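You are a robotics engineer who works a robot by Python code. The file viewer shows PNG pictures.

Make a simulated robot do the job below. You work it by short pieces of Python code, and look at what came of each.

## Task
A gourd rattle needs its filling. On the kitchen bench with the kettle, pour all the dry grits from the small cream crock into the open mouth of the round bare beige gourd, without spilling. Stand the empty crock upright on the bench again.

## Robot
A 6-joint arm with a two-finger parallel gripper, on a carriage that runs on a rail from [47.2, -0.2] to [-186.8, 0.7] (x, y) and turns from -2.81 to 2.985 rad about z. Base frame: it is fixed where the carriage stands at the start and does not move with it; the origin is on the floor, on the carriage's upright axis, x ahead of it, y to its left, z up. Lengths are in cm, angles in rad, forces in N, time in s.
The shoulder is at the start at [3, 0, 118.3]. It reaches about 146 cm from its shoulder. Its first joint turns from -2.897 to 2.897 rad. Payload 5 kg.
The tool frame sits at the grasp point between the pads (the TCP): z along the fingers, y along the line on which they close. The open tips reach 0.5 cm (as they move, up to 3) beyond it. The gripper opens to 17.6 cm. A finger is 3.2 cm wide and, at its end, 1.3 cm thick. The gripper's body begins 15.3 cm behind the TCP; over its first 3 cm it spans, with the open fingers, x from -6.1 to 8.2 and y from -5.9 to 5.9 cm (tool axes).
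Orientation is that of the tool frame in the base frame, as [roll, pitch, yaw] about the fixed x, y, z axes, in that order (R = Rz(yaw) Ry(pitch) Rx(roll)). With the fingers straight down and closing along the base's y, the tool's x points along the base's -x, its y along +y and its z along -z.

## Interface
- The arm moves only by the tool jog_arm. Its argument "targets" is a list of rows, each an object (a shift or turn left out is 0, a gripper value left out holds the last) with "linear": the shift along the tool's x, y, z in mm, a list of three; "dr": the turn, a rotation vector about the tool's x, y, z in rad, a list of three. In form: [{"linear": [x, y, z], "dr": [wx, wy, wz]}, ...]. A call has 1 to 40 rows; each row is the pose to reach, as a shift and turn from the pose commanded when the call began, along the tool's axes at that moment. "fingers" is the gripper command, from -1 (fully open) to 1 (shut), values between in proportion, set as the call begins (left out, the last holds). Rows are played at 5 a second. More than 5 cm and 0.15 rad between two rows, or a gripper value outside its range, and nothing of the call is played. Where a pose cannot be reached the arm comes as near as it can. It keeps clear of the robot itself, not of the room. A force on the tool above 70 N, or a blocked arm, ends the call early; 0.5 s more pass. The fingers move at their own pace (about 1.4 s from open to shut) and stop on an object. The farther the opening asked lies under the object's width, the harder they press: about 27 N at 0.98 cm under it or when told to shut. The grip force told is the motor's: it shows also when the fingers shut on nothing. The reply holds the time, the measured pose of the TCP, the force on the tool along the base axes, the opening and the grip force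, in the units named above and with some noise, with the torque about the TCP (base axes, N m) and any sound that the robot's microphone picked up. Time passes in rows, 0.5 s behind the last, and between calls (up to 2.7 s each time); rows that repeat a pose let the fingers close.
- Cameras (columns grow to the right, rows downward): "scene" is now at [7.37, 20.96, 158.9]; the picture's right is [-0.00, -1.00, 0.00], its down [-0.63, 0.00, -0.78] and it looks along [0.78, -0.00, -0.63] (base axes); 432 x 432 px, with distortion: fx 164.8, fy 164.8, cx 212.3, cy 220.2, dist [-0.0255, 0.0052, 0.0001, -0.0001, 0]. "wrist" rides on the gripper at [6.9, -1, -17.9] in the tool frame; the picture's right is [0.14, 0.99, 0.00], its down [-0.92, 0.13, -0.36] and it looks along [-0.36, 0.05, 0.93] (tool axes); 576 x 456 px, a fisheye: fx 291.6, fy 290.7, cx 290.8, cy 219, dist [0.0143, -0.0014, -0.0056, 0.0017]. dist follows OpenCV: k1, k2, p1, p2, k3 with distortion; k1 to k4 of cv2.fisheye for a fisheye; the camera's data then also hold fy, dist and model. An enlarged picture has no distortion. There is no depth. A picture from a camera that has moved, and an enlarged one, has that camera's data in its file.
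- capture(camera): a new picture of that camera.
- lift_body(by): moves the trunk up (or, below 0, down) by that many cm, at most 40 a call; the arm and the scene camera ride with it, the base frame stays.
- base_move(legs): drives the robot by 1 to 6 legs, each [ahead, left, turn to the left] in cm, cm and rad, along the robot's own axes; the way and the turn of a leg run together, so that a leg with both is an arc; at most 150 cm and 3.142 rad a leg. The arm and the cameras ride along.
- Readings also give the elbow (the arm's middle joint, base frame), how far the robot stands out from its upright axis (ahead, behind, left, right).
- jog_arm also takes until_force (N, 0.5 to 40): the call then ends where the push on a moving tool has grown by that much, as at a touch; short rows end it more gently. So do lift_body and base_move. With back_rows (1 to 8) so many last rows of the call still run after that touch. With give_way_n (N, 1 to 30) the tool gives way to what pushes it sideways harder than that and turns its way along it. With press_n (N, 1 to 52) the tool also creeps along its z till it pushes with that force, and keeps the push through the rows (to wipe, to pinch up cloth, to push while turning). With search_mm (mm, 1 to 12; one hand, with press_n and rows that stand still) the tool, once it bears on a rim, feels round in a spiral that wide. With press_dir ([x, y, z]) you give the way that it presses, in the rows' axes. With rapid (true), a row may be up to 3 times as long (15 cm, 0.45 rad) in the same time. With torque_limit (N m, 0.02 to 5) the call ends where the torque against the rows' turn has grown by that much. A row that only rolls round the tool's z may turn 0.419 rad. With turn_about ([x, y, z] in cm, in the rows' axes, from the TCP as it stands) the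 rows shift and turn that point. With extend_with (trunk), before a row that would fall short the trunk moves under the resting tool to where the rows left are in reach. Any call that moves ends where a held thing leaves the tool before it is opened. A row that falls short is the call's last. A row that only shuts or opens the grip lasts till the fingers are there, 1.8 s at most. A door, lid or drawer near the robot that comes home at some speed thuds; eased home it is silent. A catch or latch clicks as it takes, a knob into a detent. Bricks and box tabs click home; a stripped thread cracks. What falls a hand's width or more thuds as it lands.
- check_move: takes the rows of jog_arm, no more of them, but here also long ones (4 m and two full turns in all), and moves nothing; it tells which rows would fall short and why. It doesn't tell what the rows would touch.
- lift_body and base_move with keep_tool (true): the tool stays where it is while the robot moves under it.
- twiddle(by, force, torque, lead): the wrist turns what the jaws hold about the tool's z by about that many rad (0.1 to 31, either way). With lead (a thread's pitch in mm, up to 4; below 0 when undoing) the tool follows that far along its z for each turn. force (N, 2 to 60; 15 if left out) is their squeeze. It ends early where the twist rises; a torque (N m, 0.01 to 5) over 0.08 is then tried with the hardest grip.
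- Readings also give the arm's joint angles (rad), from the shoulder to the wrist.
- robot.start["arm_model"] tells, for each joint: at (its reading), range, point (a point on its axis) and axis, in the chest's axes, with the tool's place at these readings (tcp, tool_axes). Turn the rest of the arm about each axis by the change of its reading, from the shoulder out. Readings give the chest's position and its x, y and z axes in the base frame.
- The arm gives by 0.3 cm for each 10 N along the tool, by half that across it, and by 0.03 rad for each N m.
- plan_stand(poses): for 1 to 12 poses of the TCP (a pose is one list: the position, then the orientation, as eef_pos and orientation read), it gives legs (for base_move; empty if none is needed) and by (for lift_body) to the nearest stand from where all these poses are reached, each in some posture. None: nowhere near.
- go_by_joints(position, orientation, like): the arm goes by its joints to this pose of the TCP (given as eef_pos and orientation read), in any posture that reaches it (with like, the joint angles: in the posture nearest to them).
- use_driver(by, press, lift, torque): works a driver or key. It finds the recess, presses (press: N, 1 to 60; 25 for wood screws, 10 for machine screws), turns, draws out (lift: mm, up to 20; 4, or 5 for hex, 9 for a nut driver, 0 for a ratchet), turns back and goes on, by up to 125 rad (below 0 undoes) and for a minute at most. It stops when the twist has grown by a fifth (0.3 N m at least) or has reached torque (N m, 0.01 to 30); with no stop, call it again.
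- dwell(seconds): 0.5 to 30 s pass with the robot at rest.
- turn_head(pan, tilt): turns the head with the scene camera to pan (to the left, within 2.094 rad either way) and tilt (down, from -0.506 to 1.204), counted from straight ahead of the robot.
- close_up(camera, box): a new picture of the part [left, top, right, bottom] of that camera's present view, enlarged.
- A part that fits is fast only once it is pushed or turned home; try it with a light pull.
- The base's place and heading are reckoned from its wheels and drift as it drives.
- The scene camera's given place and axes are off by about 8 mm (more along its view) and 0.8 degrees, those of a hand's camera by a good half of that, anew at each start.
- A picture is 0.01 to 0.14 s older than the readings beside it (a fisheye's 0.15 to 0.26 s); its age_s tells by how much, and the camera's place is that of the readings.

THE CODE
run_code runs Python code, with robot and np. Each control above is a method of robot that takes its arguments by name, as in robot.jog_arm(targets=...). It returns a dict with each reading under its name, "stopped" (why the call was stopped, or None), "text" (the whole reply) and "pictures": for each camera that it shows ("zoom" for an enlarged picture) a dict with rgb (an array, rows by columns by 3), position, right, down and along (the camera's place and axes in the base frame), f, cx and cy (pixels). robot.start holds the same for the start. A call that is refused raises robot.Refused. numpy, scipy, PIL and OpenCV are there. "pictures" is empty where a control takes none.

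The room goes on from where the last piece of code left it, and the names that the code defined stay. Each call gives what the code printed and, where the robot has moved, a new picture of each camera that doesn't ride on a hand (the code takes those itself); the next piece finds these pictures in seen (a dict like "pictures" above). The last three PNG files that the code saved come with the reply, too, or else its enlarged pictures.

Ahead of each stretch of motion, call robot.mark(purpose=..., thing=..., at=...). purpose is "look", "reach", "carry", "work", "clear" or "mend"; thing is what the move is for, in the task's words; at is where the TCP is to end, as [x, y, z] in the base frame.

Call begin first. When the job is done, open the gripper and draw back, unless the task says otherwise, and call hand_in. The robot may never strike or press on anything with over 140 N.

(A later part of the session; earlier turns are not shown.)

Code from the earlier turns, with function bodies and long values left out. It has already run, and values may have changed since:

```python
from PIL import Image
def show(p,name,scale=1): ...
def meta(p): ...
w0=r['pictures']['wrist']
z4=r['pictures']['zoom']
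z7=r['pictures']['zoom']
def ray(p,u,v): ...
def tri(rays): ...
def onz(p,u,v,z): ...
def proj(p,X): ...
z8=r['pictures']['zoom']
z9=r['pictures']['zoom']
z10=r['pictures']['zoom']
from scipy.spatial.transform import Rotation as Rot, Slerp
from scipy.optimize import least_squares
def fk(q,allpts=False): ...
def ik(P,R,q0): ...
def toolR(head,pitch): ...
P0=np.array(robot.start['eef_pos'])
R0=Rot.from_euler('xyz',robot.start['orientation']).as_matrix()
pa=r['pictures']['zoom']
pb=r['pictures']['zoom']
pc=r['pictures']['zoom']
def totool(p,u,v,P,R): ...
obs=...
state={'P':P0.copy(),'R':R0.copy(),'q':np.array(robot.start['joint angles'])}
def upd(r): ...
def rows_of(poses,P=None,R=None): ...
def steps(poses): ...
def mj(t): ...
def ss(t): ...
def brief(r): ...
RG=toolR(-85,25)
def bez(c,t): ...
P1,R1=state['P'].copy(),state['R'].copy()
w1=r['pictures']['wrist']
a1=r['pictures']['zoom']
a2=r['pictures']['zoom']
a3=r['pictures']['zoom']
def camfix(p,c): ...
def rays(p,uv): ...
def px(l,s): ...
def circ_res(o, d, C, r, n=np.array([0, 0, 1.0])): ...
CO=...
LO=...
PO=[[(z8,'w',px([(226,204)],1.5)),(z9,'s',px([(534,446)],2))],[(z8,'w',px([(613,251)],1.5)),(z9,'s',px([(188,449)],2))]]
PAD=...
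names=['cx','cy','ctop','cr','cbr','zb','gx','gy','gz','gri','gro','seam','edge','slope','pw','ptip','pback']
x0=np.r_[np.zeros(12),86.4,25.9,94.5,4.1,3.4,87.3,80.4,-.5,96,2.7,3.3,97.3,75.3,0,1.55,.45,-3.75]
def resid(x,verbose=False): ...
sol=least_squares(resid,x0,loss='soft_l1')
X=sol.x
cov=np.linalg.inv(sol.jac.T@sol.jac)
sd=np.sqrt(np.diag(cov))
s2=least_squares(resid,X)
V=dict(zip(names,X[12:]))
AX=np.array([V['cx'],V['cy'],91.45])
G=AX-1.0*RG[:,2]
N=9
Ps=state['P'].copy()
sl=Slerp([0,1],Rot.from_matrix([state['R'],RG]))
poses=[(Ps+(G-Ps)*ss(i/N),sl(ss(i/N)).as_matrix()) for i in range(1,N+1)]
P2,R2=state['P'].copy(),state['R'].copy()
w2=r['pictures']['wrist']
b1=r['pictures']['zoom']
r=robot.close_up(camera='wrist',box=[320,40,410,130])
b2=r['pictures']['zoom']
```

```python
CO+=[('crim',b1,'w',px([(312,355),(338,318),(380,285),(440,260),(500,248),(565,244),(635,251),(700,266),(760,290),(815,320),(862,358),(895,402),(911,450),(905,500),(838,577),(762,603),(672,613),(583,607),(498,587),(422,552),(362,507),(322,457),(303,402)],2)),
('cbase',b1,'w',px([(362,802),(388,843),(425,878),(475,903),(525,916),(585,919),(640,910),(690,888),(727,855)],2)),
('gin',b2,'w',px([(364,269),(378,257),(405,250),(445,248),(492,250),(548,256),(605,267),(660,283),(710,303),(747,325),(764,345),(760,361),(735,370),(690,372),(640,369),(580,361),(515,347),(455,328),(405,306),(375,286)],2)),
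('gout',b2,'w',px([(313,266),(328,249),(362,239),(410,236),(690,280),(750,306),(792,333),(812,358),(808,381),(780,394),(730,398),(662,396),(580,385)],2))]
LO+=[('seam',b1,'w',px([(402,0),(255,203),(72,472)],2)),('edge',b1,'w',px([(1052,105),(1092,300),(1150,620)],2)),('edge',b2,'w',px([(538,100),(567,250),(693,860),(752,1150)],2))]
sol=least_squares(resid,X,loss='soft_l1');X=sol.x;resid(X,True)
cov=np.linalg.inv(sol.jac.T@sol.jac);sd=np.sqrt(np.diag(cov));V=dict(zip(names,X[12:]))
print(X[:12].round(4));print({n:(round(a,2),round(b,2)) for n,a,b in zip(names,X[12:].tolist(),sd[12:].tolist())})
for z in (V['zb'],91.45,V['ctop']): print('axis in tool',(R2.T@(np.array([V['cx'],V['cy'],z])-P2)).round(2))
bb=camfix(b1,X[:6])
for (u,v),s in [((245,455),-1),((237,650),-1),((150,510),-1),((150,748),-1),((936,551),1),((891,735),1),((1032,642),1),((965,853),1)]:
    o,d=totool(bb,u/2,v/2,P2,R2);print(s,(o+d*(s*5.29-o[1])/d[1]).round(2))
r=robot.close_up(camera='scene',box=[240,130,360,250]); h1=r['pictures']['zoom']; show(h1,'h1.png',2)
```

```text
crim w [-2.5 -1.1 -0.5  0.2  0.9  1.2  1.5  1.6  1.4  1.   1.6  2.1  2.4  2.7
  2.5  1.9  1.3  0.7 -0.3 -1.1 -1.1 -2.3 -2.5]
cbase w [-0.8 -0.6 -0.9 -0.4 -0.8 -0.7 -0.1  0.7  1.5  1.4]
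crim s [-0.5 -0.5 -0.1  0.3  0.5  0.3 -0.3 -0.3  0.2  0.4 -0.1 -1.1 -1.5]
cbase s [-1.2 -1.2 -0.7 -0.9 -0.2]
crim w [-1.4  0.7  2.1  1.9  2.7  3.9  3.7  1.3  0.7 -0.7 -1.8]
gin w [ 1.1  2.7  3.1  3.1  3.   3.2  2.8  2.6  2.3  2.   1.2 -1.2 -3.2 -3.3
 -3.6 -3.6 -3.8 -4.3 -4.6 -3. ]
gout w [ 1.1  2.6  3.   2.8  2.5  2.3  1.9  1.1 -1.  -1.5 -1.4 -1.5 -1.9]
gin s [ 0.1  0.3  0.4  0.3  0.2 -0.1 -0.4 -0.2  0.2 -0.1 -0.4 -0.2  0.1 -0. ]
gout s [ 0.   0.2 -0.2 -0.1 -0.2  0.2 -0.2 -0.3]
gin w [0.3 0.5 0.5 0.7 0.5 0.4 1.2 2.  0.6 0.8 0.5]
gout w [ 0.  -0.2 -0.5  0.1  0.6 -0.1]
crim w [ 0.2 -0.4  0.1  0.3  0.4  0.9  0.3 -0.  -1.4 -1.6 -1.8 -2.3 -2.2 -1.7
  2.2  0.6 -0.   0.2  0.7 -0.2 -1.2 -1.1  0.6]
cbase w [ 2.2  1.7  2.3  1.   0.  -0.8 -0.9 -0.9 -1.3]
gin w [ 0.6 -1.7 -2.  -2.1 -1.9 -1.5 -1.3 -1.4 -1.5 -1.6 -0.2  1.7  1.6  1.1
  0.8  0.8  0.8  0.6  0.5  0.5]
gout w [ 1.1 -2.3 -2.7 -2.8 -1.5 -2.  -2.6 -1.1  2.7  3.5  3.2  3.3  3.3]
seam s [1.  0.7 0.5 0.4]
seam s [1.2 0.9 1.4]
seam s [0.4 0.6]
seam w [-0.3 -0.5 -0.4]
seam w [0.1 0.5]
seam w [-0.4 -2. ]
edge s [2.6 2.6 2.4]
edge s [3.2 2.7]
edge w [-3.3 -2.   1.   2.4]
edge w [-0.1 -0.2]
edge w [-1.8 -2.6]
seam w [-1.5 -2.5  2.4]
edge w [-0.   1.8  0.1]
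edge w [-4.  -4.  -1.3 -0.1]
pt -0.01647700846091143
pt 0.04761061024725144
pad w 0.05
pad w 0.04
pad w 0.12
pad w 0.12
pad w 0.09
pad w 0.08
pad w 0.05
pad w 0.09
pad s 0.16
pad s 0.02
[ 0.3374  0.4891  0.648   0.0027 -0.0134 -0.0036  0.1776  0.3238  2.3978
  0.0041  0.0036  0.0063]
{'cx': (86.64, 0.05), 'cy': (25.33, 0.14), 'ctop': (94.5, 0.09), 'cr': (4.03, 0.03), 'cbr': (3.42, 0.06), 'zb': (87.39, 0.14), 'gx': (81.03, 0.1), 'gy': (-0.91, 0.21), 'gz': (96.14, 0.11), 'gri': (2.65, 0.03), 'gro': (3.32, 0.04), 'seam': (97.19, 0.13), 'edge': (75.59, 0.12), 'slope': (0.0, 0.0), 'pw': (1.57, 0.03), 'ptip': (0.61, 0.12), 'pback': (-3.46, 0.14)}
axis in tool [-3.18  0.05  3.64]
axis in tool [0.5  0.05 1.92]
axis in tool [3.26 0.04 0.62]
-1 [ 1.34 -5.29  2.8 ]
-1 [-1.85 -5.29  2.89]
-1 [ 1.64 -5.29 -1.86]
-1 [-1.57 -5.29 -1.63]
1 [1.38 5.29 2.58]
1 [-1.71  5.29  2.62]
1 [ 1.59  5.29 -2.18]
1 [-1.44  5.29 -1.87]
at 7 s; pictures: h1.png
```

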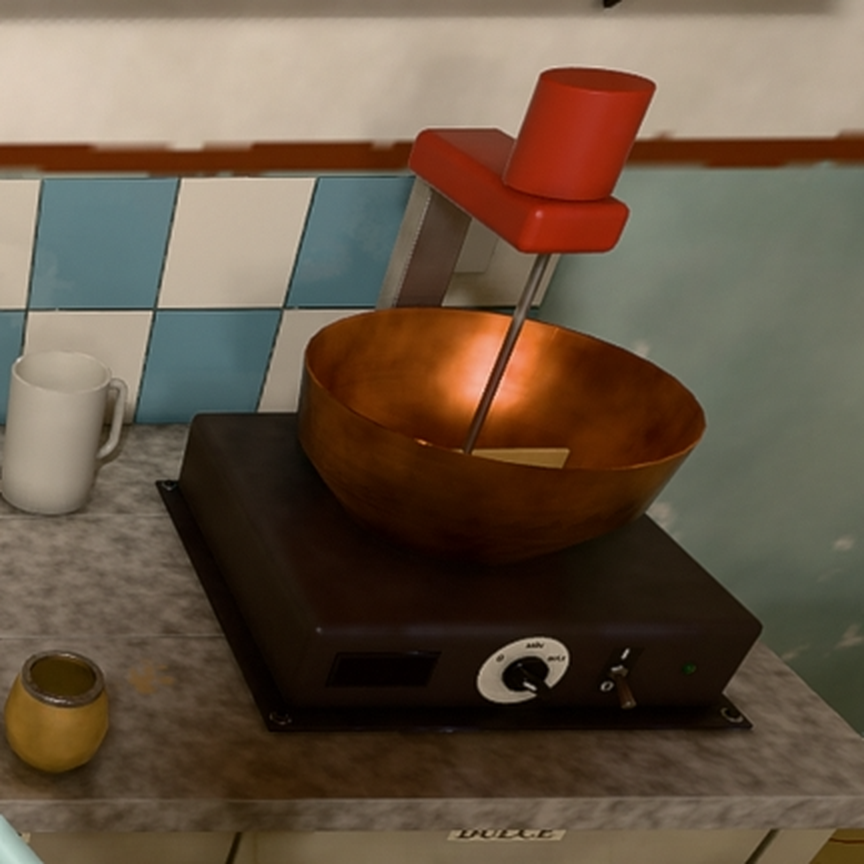

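```python
def vkey(p): return tuple(np.round(p['position'],2))
def build():
    keys=[]
    for it in CO+LO:
        if it[2]=='w' and vkey(it[1]) not in keys: keys.append(vkey(it[1]))
    return keys
TCPOF={vkey(w0):P0,vkey(w1):P1,vkey(w2):P2}
def viewfix(p,c,x,keys):
    q=camfix(p,x[:6] if c=='w' else x[6:12])
    if c=='w':
        k=keys.index(vkey(p));e=x[12+len(names)+6*k:][:6];Rr=Rot.from_rotvec(e[3:]).as_matrix();T=TCPOF[vkey(p)]
        q['position']=T+Rr@(q['position']-T)+e[:3]
        for a in('right','down','along'): q[a]=Rr@q[a]
    return q
def resid2(x,keys,verbose=False):
    v=dict(zip(names,x[12:]));out=[];cache={}
    def cf(p,c):
        if id(p) not in cache: cache[id(p)]=viewfix(p,c,x,keys)
        return cache[id(p)]
    circ={'crim':(np.array([v['cx'],v['cy'],v['ctop']]),v['cr']),'cbase':(np.array([v['cx'],v['cy'],v['zb']]),v['cbr']),
          'gin':(np.array([v['gx'],v['gy'],v['gz']]),v['gri']),'gout':(np.array([v['gx'],v['gy'],v['gz']]),v['gro'])}
    for n,p,c,uv in CO:
        o,d=rays(cf(p,c),uv);e=circ_res(o,d,*circ[n]);out.append(e/(2.0 if c=='w' else 1.0))
        if verbose: print(n,c,'rms',np.sqrt((e**2).mean()).round(2))
    for n,p,c,uv in LO:
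        o,d=rays(cf(p,c),uv);A=np.array([v[n],0,v['zb']]);T=np.array([v['slope'],1,0]);m=np.cross(T,A-o);m/=np.linalg.norm(m)
        e=d@m*1000;out.append(e/(2 if n=='seam' else 4))
    for pr in PO:
        (o1,d1),(o2,d2)=[rays(cf(p,c),uv) for p,c,uv in pr];m=np.cross(d1[0],d2[0]);m/=np.linalg.norm(m);out.append([(o1-o2)@m/0.12])
    for p,c,uv,s,xs,w,P,R in PAD:
        o,d=rays(camfix(p,x[:6] if c=='w' else x[6:12]),uv);Xp=P+R@np.array([xs*v['pw'],s*8.8,v['ptip'] if w=='tip' else v['pback']]);e=np.cross(Xp-o,d[0]);out.append(e/(0.07 if c=='w' else 0.2))
    e=x[12+len(names):].reshape(-1,6)
    out+= [x[:3]/0.35,x[3:6]/0.006,x[6:8]/0.7,[x[8]/2.0],x[9:12]/0.01,[(v['ptip']-.45)/.15,(v['pw']-1.55)/.07],(e[:,:3]/0.09).ravel(),(e[:,3:]/0.002).ravel()]
    return np.concatenate(out)
def solve(verbose=True):
    global XX,V,KEYS
    KEYS=build();x=np.r_[X[:12+len(names)],np.zeros(6*len(KEYS))]
    s=least_squares(resid2,x,args=(KEYS,));XX=s.x;resid2(XX,KEYS,verbose)
    sd=np.sqrt(np.diag(np.linalg.inv(s.jac.T@s.jac)));V=dict(zip(names,XX[12:]))
    print(XX[:12].round(3));print({n:(round(a,2),round(b,2)) for n,a,b in zip(names,XX[12:].tolist(),sd[12:].tolist())});print(XX[12+len(names):].reshape(-1,6).round(3))
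solve()
e=XX[12+len(names)+12:][:6]
for z in (V['zb'],91.45,V['ctop']): print('axis in tool',(R2.T@(np.array([V['cx'],V['cy'],z])-P2-e[:3])).round(2))
hh=camfix(h1,XX[6:12])
print('hob plate',onz(hh,270/2,730/2,V['zb']).round(1),onz(hh,752/2,728/2,V['zb']).round(1),onz(hh,156/2,483/2,V['zb']).round(1))
o,d=ray(hh,318/2,630/2);print('hob top corner',(o+d*(86.5-o[0])/d[0]).round(1))
for z in (106,109,112): print('bowl',z,[onz(hh,u/2,v/2,z).round(1) for u,v in [(304,355),(706,425),(570,470),(430,308)]])
```

```text
crim w rms 0.51
cbase w rms 0.44
crim s rms 0.45
cbase s rms 0.24
crim w rms 0.81
gin w rms 0.69
gout w rms 0.61
gin s rms 0.27
gout s rms 0.21
gin w rms 0.79
gout w rms 0.31
crim w rms 0.86
cbase w rms 0.53
gin w rms 0.51
gout w rms 1.15
[ 1.44e-01  6.07e-01  4.39e-01  3.00e-03 -3.00e-03 -4.00e-03  2.10e-02
  0.00e+00  3.11e+00  2.00e-03 -1.00e-03  7.00e-03]
{'cx': (86.58, 0.07), 'cy': (25.86, 0.16), 'ctop': (94.77, 0.12), 'cr': (3.98, 0.02), 'cbr': (3.37, 0.04), 'zb': (87.77, 0.16), 'gx': (80.88, 0.11), 'gy': (-0.05, 0.25), 'gz': (96.46, 0.13), 'gri': (2.62, 0.02), 'gro': (3.29, 0.03), 'seam': (96.79, 0.15), 'edge': (75.38, 0.13), 'slope': (0.0, 0.0), 'pw': (1.56, 0.02), 'ptip': (0.4, 0.11), 'pback': (-3.73, 0.12)}
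[[ 0.137 -0.055 -0.028  0.004 -0.001 -0.002]
 [-0.07  -0.067 -0.028 -0.002  0.002  0.   ]
 [-0.045  0.088  0.063 -0.002  0.001  0.001]]
axis in tool [-3.08  0.03  3.1 ]
axis in tool [0.25 0.02 1.54]
axis in tool [3.26 0.01 0.14]
hob plate [ 83.4 -19.8  87.8] [ 83.1 -61.7  87.8] [125.1 -20.   87.8]
hob top corner [ 86.5 -22.7  96.4]
bowl 106 [array([119.5, -30.3, 106. ]), array([104. , -61.8, 106. ]), array([ 96.2, -45.3, 106. ]), array([131.1, -48.1, 106. ])]
bowl 109 [array([113.1, -27.3, 109. ]), array([ 98.5, -56.9, 109. ]), array([ 91.1, -41.4, 109. ]), array([124. , -44.1, 109. ])]
bowl 112 [array([106.6, -24.3, 112. ]), array([ 92.9, -52. , 112. ]), array([ 86.1, -37.5, 112. ]), array([116.8, -40. , 112. ])]
at 7 s; pictures: none, as the robot has not moved
```

```python
robot.mark(purpose='reach',thing='small cream crock',at=[float(v) for v in state['P']+0.4*RG[:,2]])
r=robot.jog_arm(targets=[{'linear':[0,0,4]}]*5,fingers=0.4); upd(r); brief(r)
P3,R3=state['P'].copy(),state['R'].copy()
r=robot.capture(camera='wrist'); w3=r['pictures']['wrist']; show(w3,'w3.png',1.8); print(meta(w3))
r=robot.close_up(camera='wrist',box=[200,105,390,295]); c1=r['pictures']['zoom']; show(c1,'c1.png',2); print(meta(c1))
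```

```text
{'time_s': 8.5, 'stopped': None, 'eef_pos': [86.46, 26.89, 91.58], 'orientation': [3.13, -1.133, -1.473], 'ft_force': [0.9, -0.1, 1.1], 'moment': [0.02, 0.04, -0.01], 'width': 7.44, 'grasp_force': 26.8, 'joint angles': [-0.613, 1.225, 0.0, 1.134, -0.897, 1.59, -0.66]}
['mean force: [0.34, 0.36, 0.7]', "joints allow a turn about the tool's z of: [3.665, -2.269]"]
{'position': array([ 86.34,  40.17, 105.47]), 'right': array([-0.9811, -0.1436,  0.1299]), 'down': array([-0.1936,  0.7075, -0.6797]), 'along': array([ 0.0058, -0.6919, -0.7219]), 'f': 291.6, 'cx': 290.8, 'cy': 219.0, 'fy': 290.7, 'dist': array([ 0.0143, -0.0014, -0.0056,  0.0017]), 'model': 'fisheye', 'age_s': 0.218}
{'position': array([ 86.34,  40.17, 105.47]), 'right': array([-0.9811, -0.1436,  0.1299]), 'down': array([-0.1936,  0.7075, -0.6797]), 'along': array([ 0.0058, -0.6919, -0.7219]), 'f': 809.3, 'cx': 274.2, 'cy': 349.2, 'age_s': 0.218}
at 9 s; pictures: scene, w3.png, c1.png
```

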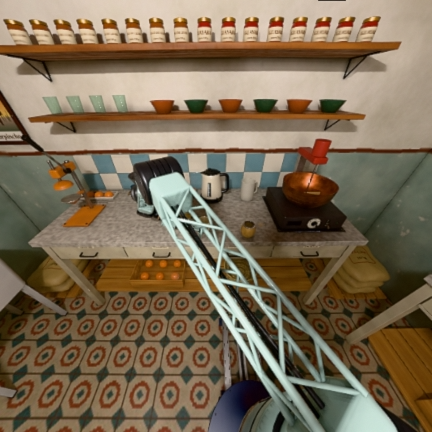

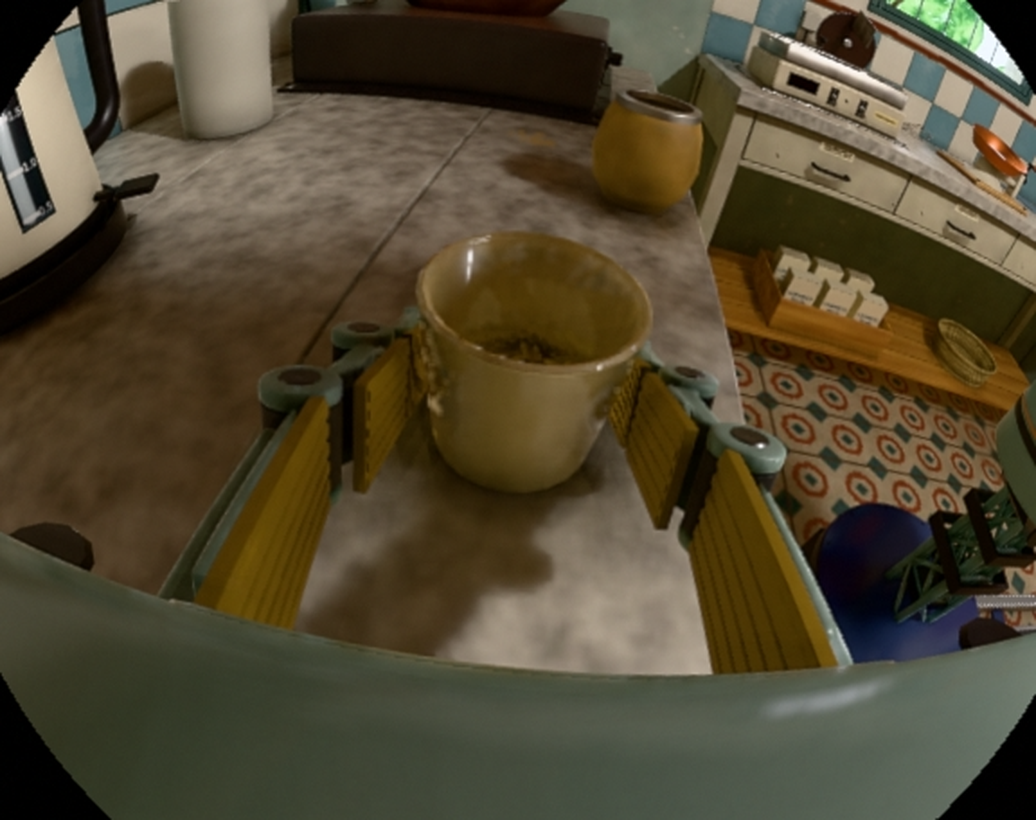

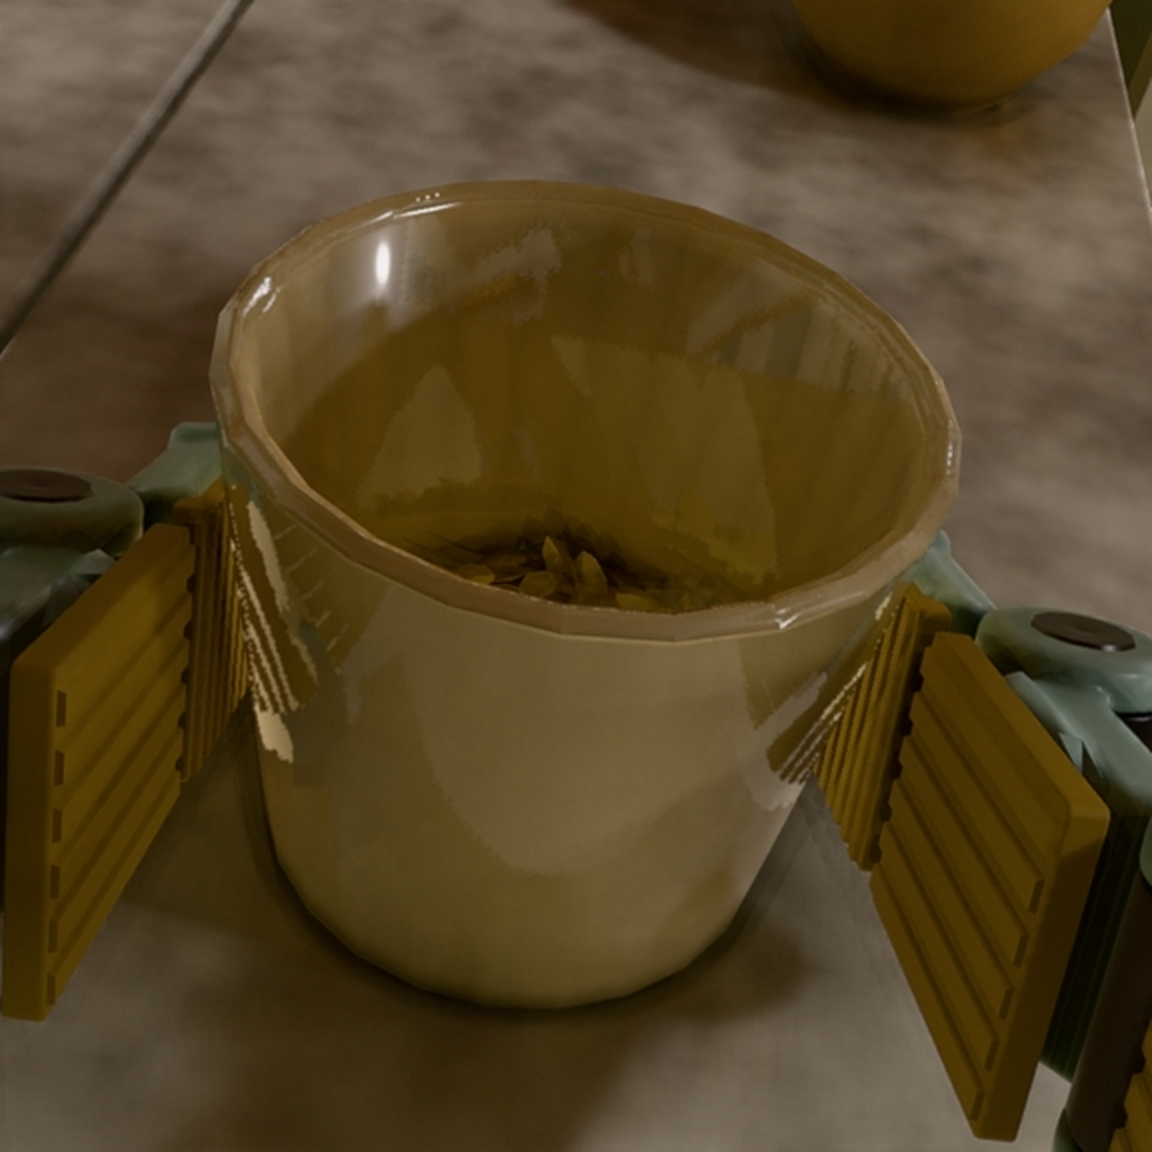

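```python
def toolcam(p,P,R):
    q=camfix(p,XX[:6]);q['position']=R.T@(q['position']-P)
    for a in('right','down','along'): q[a]=R.T@q[a]
    return q
HC=V['ctop']-V['zb'];CR=V['cr'];CB=V['cbr']
def fit_crock(p,P,R,rim,base=None,x0=None):
    q=toolcam(p,P,R);o,d=rays(q,rim)
    if base is not None: o,db=rays(q,base)
    def nn(x): 
        n=np.array([np.cos(x[3]),x[4],-np.sin(x[3])]);return n/np.linalg.norm(n)
    def f(x):
        n=nn(x);e=[circ_res(o,d,x[:3],CR,n)]
        if base is not None: e.append(circ_res(o,db,x[:3]-HC*n,CB,n))
        return np.concatenate(e)
    s=least_squares(f,x0 if x0 is not None else [3.26,0,-.3,np.radians(25),0]);return s.x[:3],nn(s.x),np.degrees(s.x[3]),np.sqrt((s.fun**2).mean())
rim=px([(220,315),(255,265),(310,226),(380,196),(455,182),(535,180),(615,188),(695,206),(770,235),(838,273),(897,320),(940,376),(961,437),(955,500),(878,596),(790,630),(680,642),(565,634),(452,608),(355,565),(278,508),(228,443),(209,376)],2)
base=px([(282,870),(312,915),(357,955),(415,987),(480,1004),(548,1009),(620,998),(682,970),(727,930)],2)
CT,NT,ang,rms=fit_crock(c1,P3,R3,rim,base);print(CT.round(2),NT.round(3),ang,rms, HC)
print('fk',fk(state['q'])[0].round(2),Rot.from_matrix(fk(state['q'])[1]).as_euler('xyz').round(3))
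# grain depth
q=toolcam(c1,P3,R3)
for u,v in [(500,560),(640,585)]:
    o,d=ray(q,u/2,v/2)
    for t in np.arange(15,30,.05):
        Y=o+d*t-CT;h=Y@NT;rr=np.linalg.norm(Y-h*NT)
        if h<-1 and rr>CR-.3+h*(CR-CB)/HC: print('grain level under rim',round(-h,2));break
ET=np.cross(NT,[0,1,0]);ET/=np.linalg.norm(ET);print('ET',ET)
LT=CT+CR*ET;print('lip in tool',LT)
M=np.array([V['gx'],V['gy'],V['gz']]);HEAD=-100
def Edir(h): return np.array([np.cos(np.radians(h)),np.sin(np.radians(h)),0])
def crock_pts():
    YT=np.cross(NT,ET);a=np.radians(np.arange(0,360,4));out=[]
    for h in np.linspace(0,HC,36):
        rr=CR-(CR-CB-.1)*h/HC;out.append(CT-h*NT+rr*(np.outer(np.cos(a),ET)+np.outer(np.sin(a),YT)))
    return np.concatenate(out)
CP=crock_pts()
def pose_pour(th,back,h,head=None,M_=None):
    head=HEAD if head is None else head;M_=M if M_ is None else M_
    R=toolR(head,ang+th);L=M_-back*Edir(head)+np.array([0,0,h]);return L-R@LT,R
def clearance(P,R):
    W=CP@R.T+P-M;rr=np.hypot(W[:,0],W[:,1]);z=W[:,2]
    prof=np.array([(2.62,-.8),(2.62,0),(2.95,0),(3.29,0),(3.35,-.9),(3.7,-2),(4,-3),(4.3,-4.3),(4.3,-6),(3,-8.6)])
    pr=np.concatenate([np.linspace(a,b,8) for a,b in zip(prof,prof[1:])])
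    D=np.hypot(rr[:,None]-pr[:,0],z[:,None]-pr[:,1]).min(1)
    ro=np.interp(-z,[0,.9,2,3,4.3,6,8.6],[3.29,3.35,3.7,4,4.3,4.3,3])
    ins=(z<0)&(z>-8.6)&(rr>2.62)&(rr<ro)
    return np.where(ins,-D,D).min()
for th in (45,55,65,75,85,95,105,115,125,135):
    hs=[h for h in np.arange(3.5,-1.2,-.05)];last=None
    for h in hs:
        if clearance(*pose_pour(th,1.0,h))<0.4: break
        last=h
    print(th,round(last,2),pose_pour(th,1.0,last)[0].round(1))
```

```text
[ 3.33  0.1  -0.52] [ 0.905  0.006 -0.425] 25.180099944792506 0.7681674779014535 7.0010229188397375
fk [86.41 26.98 91.78] [ 3.131 -1.13  -1.474]
grain level under rim 5.56
grain level under rim 5.44
ET [ 0.425465   -0.          0.90497488]
lip in tool [5.02576047 0.10203308 3.08023293]
45 2.55 [ 82.2   6.6 100.2]
55 1.85 [ 82.1   6.3 100.5]
65 1.35 [ 82.    5.9 100.9]
75 0.85 [ 81.9   5.2 101.2]
85 0.45 [ 81.8   4.5 101.5]
95 0.15 [ 81.6   3.7 101.8]
105 -0.1 [ 81.5   2.7 102. ]
115 -0.3 [ 81.3   1.8 102. ]
125 -0.25 [ 81.1   0.7 102.1]
135 -0.2 [ 80.9  -0.3 102. ]
at 9 s; pictures: none, as the robot has not moved
```

```python
Pe,Re=pose_pour(60,1.0,2.6)
Ps=state['P'].copy();N=22
ctrl=[Ps,Ps+np.array([0,0,9]),Pe-7*Edir(HEAD)+np.array([0,0,2.5]),Pe]
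poses=[]
for i in range(1,N+1):
    t=ss(i/N);u=ss(np.clip((i/N-.2)/.8,0,1))
    poses.append((bez(ctrl,t),toolR(-85+(HEAD+85)*u,25+(ang+60-25)*u)))
print(steps(poses),[round(clearance(*p),1) for p in poses],[round((CP@p[1].T+p[0])[:,2].min()-V['zb'],1) for p in poses])
# the hand was last commanded to RG; use that as the rows' base orientation
Rb=Rot.from_matrix([R2,R3,RG]).mean().as_matrix()
rows=rows_of(poses,Ps,Rb)
ck=robot.check_move(targets=rows)['text'];print(ck)
if 'every row is in reach' in ck and min(clearance(*p) for p in poses)>1:
    robot.mark(purpose='carry',thing='small cream crock',at=[float(v) for v in Pe])
    r=robot.jog_arm(targets=rows); upd(r); brief(r); print('aim',Pe.round(2),Rot.from_matrix(Re).as_euler('xyz').round(3))
    P4,R4=state['P'].copy(),state['R'].copy()
    r=robot.capture(camera='wrist'); w4=r['pictures']['wrist']; show(w4,'w4.png',1.8); print(meta(w4))
    r=robot.close_up(camera='wrist',box=[200,60,400,260]); d1=r['pictures']['zoom']; show(d1,'d1.png',2); print(meta(d1))
    r=robot.close_up(camera='scene',box=[220,195,270,245]); d2=r['pictures']['zoom']; show(d2,'d2.png',2.5); print(meta(d2))
```

```text
(np.float64(1.9535447688064282), 0.0920482143223179) [np.float64(18.5), np.float64(18.5), np.float64(18.4), np.float64(18.3), np.float64(18.0), np.float64(17.5), np.float64(16.9), np.float64(16.0), np.float64(15.0), np.float64(13.6), np.float64(12.0), np.float64(10.4), np.float64(8.8), np.float64(7.3), np.float64(6.0), np.float64(4.7), np.float64(3.7), np.float64(2.9), np.float64(2.2), np.float64(1.7), np.float64(1.4), np.float64(1.3)] [np.float64(0.2), np.float64(0.6), np.float64(1.4), np.float64(2.3), np.float64(3.3), np.float64(4.3), np.float64(5.3), np.float64(6.2), np.float64(7.0), np.float64(7.7), np.float64(8.2), np.float64(8.6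), np.float64(8.8), np.float64(9.0), np.float64(9.0), np.float64(8.9), np.float64(8.8), np.float64(8.7), np.float64(8.5), np.float64(8.4), np.float64(8.3), np.float64(8.2)]
every row is in reach
{'time_s': 13.4, 'stopped': None, 'eef_pos': [82.15, 6.1, 101.68], 'orientation': [3.137, -0.08, -1.745], 'ft_force': [-0.1, -0.4, -2.2], 'moment': [-0.03, -0.01, -0.02], 'width': 7.44, 'grasp_force': 26.4, 'joint angles': [-0.108, 0.682, 0.0, 1.698, -0.106, 0.789, -1.211]}
["joints allow a turn about the tool's z of: [4.189, -1.745]"]
aim [ 82.07   6.1  101.71] [-3.142 -0.084 -1.745]
{'position': array([ 82.12,   0.58, 120.18]), 'right': array([-0.9992,  0.0366,  0.0158]), 'down': array([0.0396, 0.957 , 0.2872]), 'along': array([-0.0045,  0.2876, -0.9578]), 'f': 291.6, 'cx': 290.8, 'cy': 219.0, 'fy': 290.7, 'dist': array([ 0.0143, -0.0014, -0.0056,  0.0017]), 'model': 'fisheye', 'age_s': 0.228}
{'position': array([ 82.13,   0.57, 120.18]), 'right': array([-0.9992,  0.0365,  0.0166]), 'down': array([0.0398, 0.9572, 0.2867]), 'along': array([-0.0053,  0.2872, -0.9579]), 'f': 723.9, 'cx': 258.9, 'cy': 465.3, 'age_s': 0.228}
{'position': array([  7.38,  20.96, 158.9 ]), 'right': array([-0.0038, -1.    ,  0.    ]), 'down': array([-0.6307,  0.0024, -0.776 ]), 'along': array([ 0.776 , -0.003 , -0.6307]), 'f': 1416.9, 'cx': -66.3, 'cy': 217.7, 'age_s': 0.026}
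at 14 s; pictures: scene, w4.png, d1.png, d2.png
```

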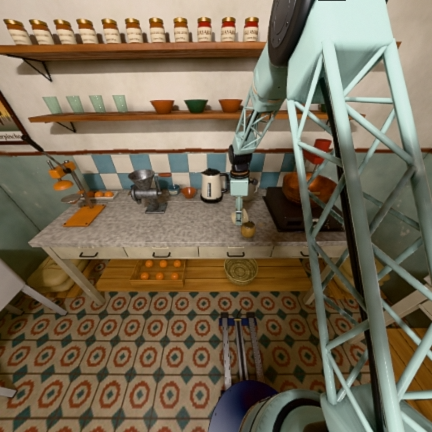

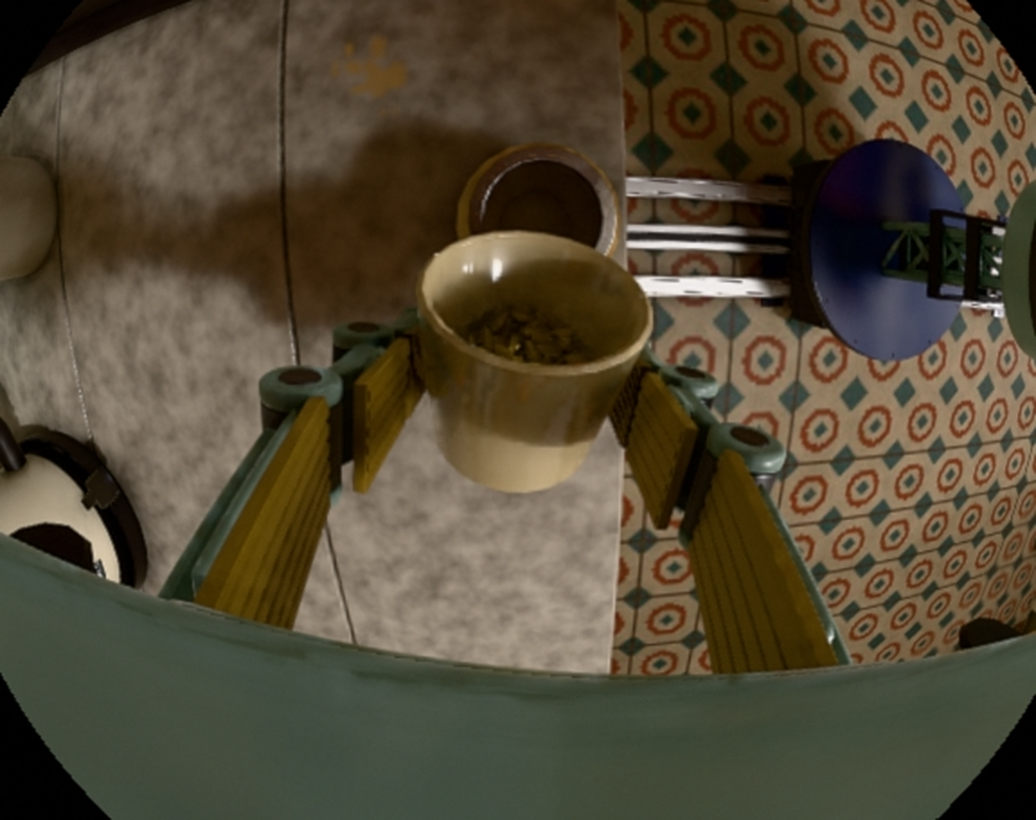

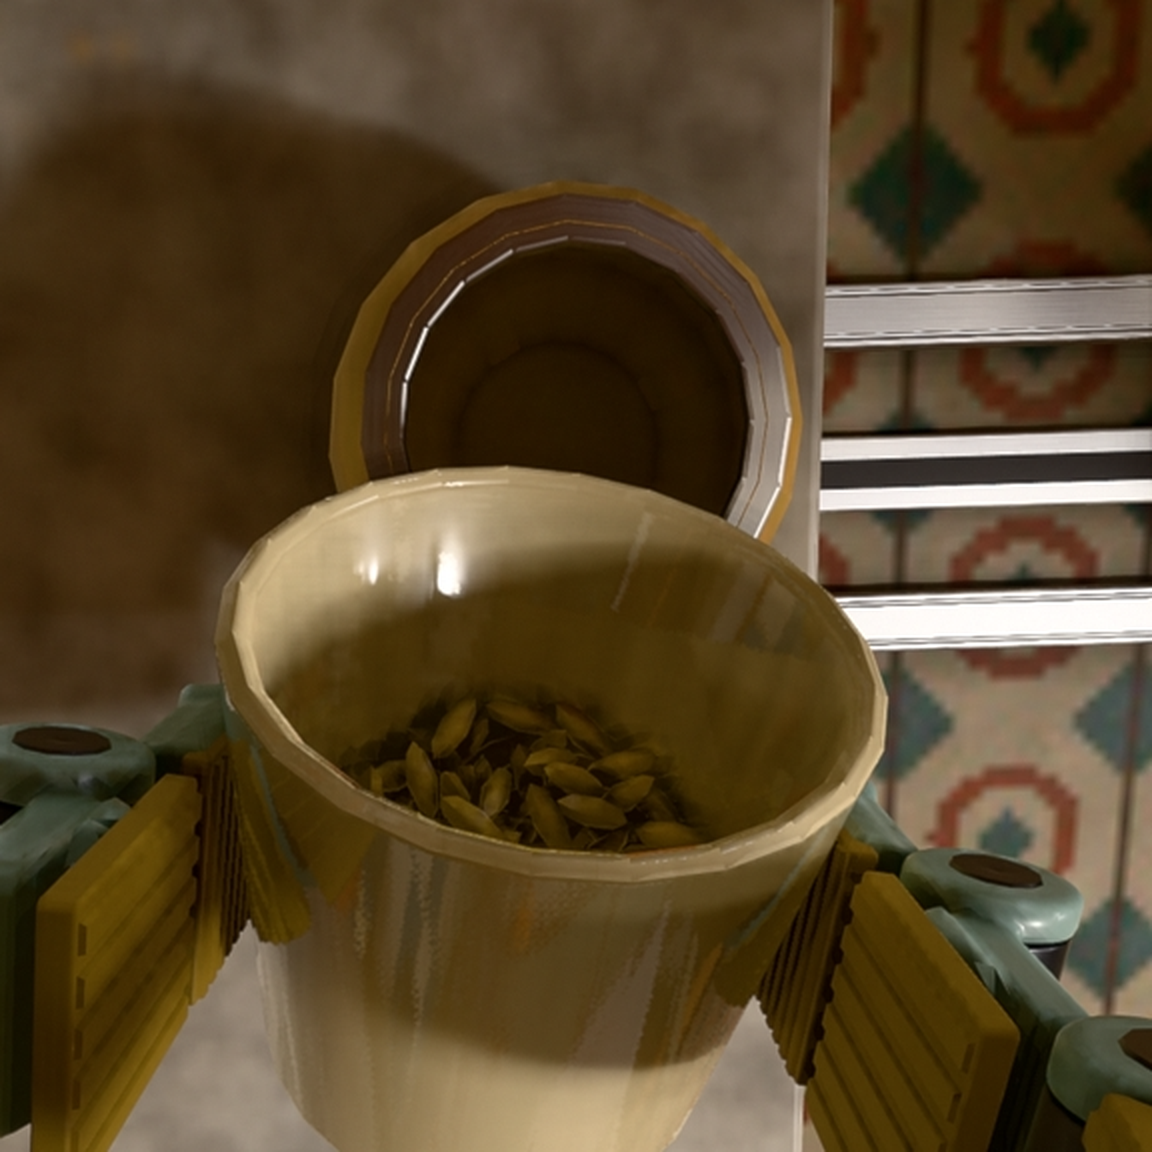

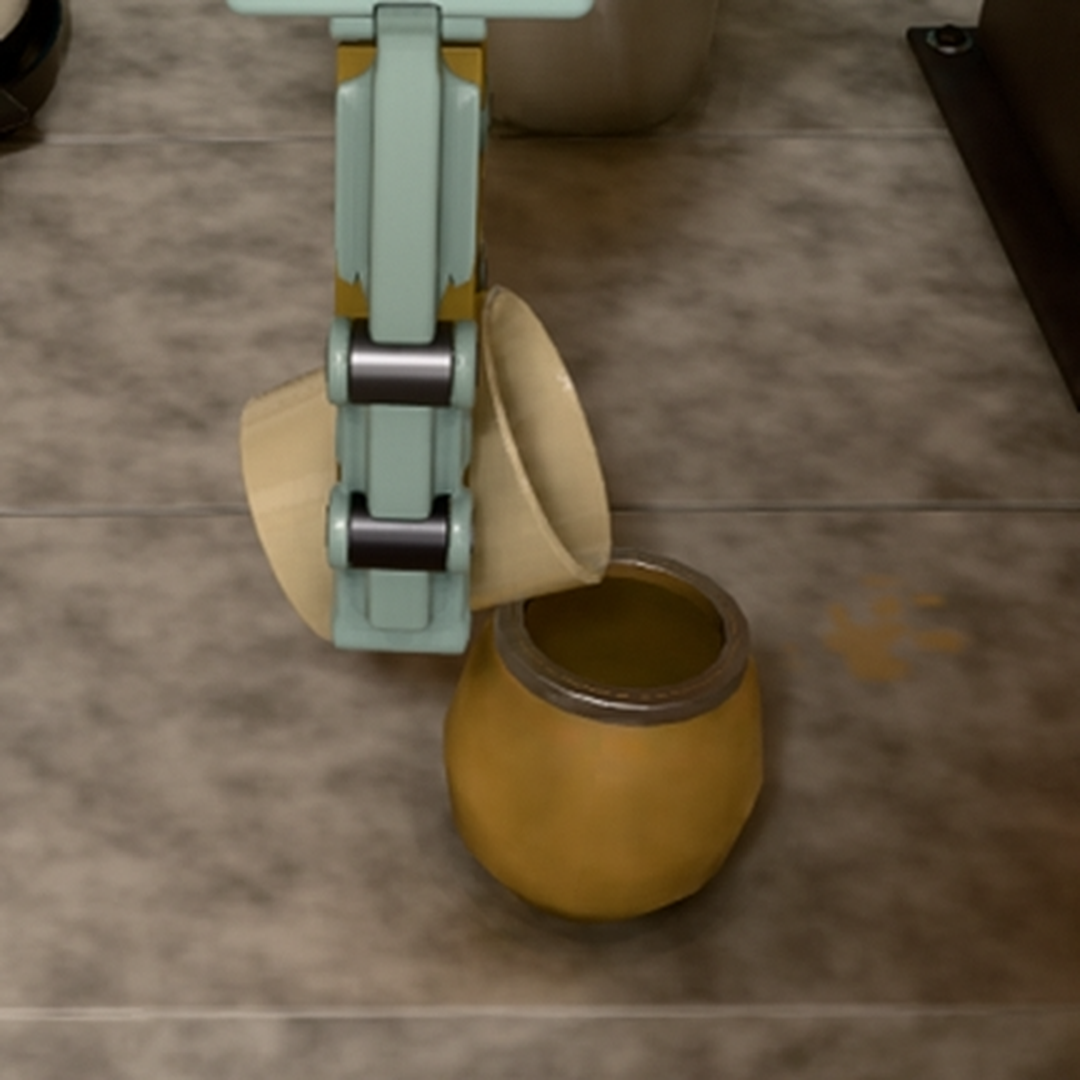

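```python
from PIL import ImageDraw
rim4=px([(222,600),(252,546),(305,506),(370,480),(440,468),(510,466),(582,474),(655,492),(722,519),(782,553),(835,595),(872,648),(888,703),(884,760),(812,843),(730,871),(633,881),(530,872),(432,850),(345,812),(277,762),(232,705),(216,650)],2)
CT4,NT4,ang4,rms=fit_crock(d1,P4,R4,rim4);print('crock in tool',CT4.round(2),NT4.round(3),round(ang4,1),round(rms,2),'lip',(CT4+CR*np.cross(NT4,[0,1,0])).round(2),LT.round(2))
gin4=px([(404,440),(409,383),(429,328),(466,285),(514,256),(570,245),(626,250),(677,273),(718,313),(742,364),(748,420),(739,475)],2)
gout4=px([(361,445),(365,372),(392,303),(438,246),(498,209),(568,193),(638,200),(703,230),(755,281),(786,345),(793,416),(780,486)],2)
TCPOF[vkey(d1)]=P4
gins=px([(526,615),(540,650),(580,677),(630,689),(680,682),(712,660),(722,630),(705,595),(670,573),(630,563)],2.5)
gouts=px([(630,549),(680,562),(725,592),(750,635)],2.5)
CO+=[('gin',d1,'w',gin4),('gout',d1,'w',gout4),('gin',d2,'s',gins),('gout',d2,'s',gouts)]
LO+=[('edge',d1,'w',px([(830,0),(823,350),(817,570)],2)),('seam',w4,'w',px([(285,10),(282,150),(292,330),(352,635)],1.8))]
TCPOF[vkey(w4)]=P4
solve()
def overlay(p,pc_,P,R,name,scale,M_=None):
    M_=M if M_ is None else M_
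    im=Image.fromarray(p['rgb']).resize((int(p['rgb'].shape[1]*scale),int(p['rgb'].shape[0]*scale)),Image.LANCZOS);dr=ImageDraw.Draw(im)
    a=np.radians(np.arange(0,360,6));YT=np.cross(NT,ET)
    sets=[((CT+CR*(np.outer(np.cos(a),ET)+np.outer(np.sin(a),YT)))@R.T+P,'red'),((CT-HC*NT+CB*(np.outer(np.cos(a),ET)+np.outer(np.sin(a),YT)))@R.T+P,'red'),
          (M_+V['gri']*np.c_[np.cos(a),np.sin(a),0*a],'lime'),(M_+V['gro']*np.c_[np.cos(a),np.sin(a),0*a],'lime'),(np.array([M_]),'lime'),(np.array([R@LT+P]),'cyan')]
    for S,c in sets:
        for u,v in (proj(pc_,S)+.5)*scale-.5:
            k=1.5 if len(S)>1 else 4;dr.ellipse([u-k,v-k,u+k,v+k],fill=c)
    im.save(name)
def joint_fit(pw,P,R,gin_w,gout_w,ps=None,rim_s=None,gin_s=None,gout_s=None,rim_w=None):
    # unknown: mouth centre relative to hand (dM) ; the scene picture is used only relatively (own shift)
    qw=camfix(pw,XX[:6]);qs=camfix(ps,XX[6:12]) if ps is not None else None
    def f(x):
        Mm=M+x[:3];e=[]
        o,d=rays(qw,gin_w);e.append(circ_res(o,d,Mm,V['gri'])/1.5)
        if gout_w is not None: o,d=rays(qw,gout_w);e.append(circ_res(o,d,Mm,V['gro'])/1.5)
        if qs is not None:
            o,d=rays(qs,gin_s);e.append(circ_res(o,d,Mm+x[3:6],V['gri'])/.5)
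            if gout_s is not None: o,d=rays(qs,gout_s);e.append(circ_res(o,d,Mm+x[3:6],V['gro'])/.5)
            o,d=rays(qs,rim_s);e.append(circ_res(o,d,P+R@CT+x[3:6],CR,R@NT)/.5)
        e.append(x[3:6]/.5)
        return np.concatenate(e)
    s=least_squares(f,np.zeros(6));return M+s.x[:3],s.x[3:],np.sqrt((s.fun**2).mean())
rims=px([(497,286),(525,305),(560,355),(590,430),(607,500),(610,550),(600,580)],2.5)
print('wrist only',joint_fit(d1,P4,R4,gin4,gout4))
Mj,sh,rm=joint_fit(d1,P4,R4,gin4,gout4,d2,rims,gins,gouts);print('both',Mj,sh,rm)
E=Edir(HEAD);Lat=np.cross([0,0,1],E);dl=R4@LT+P4-Mj;print('lip rel. mouth along,lat,up',(dl@E).round(2),(dl@Lat).round(2),dl[2].round(2))
overlay(d1,camfix(d1,XX[:6]),P4,R4,'o1.png',2,Mj)
overlay(d2,camfix(d2,XX[6:12]),P4+sh,R4,'o2.png',2.5,Mj+sh)
```

```text
crock in tool [ 3.36  0.22 -0.68] [ 0.903  0.009 -0.429] 25.4 1.16 lip [5.07 0.22 2.91] [5.03 0.1  3.08]
crim w rms 0.55
cbase w rms 0.49
crim s rms 0.45
cbase s rms 0.17
crim w rms 0.78
gin w rms 0.67
gout w rms 0.63
gin s rms 0.29
gout s rms 0.34
gin w rms 0.84
gout w rms 0.33
crim w rms 0.93
cbase w rms 0.56
gin w rms 0.49
gout w rms 1.16
gin w rms 1.17
gout w rms 1.22
gin s rms 0.59
gout s rms 0.49
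[ 1.180e-01  6.120e-01  4.370e-01  3.000e-03 -2.000e-03 -4.000e-03
 -8.600e-02  2.400e-02  3.346e+00  3.000e-03 -1.000e-03  7.000e-03]
{'cx': (86.56, 0.06), 'cy': (25.98, 0.08), 'ctop': (94.88, 0.08), 'cr': (3.96, 0.02), 'cbr': (3.35, 0.04), 'zb': (87.91, 0.11), 'gx': (80.85, 0.07), 'gy': (0.19, 0.09), 'gz': (96.59, 0.09), 'gri': (2.61, 0.01), 'gro': (3.28, 0.02), 'seam': (96.71, 0.09), 'edge': (75.34, 0.09), 'slope': (0.0, 0.0), 'pw': (1.56, 0.02), 'ptip': (0.4, 0.1), 'pback': (-3.73, 0.11)}
[[ 0.125 -0.048 -0.004  0.003 -0.001 -0.002]
 [-0.037 -0.071 -0.018 -0.002  0.001  0.   ]
 [-0.07   0.128  0.115 -0.002  0.001  0.001]
 [ 0.062 -0.044 -0.058  0.    -0.     0.   ]
 [-0.059  0.    -0.027 -0.     0.001  0.   ]]
wrist only (array([80.79479365,  0.25836702, 96.7538979 ]), array([0., 0., 0.]), np.float64(0.719184016859746))
both [80.78748558  0.2501596  96.63279826] [ 0.66856652 -0.2537754  -0.52407837] 0.9788626398687809
lip rel. mouth along,lat,up -0.74 0.21 2.38
at 14 s; pictures: o1.png, o2.png
```

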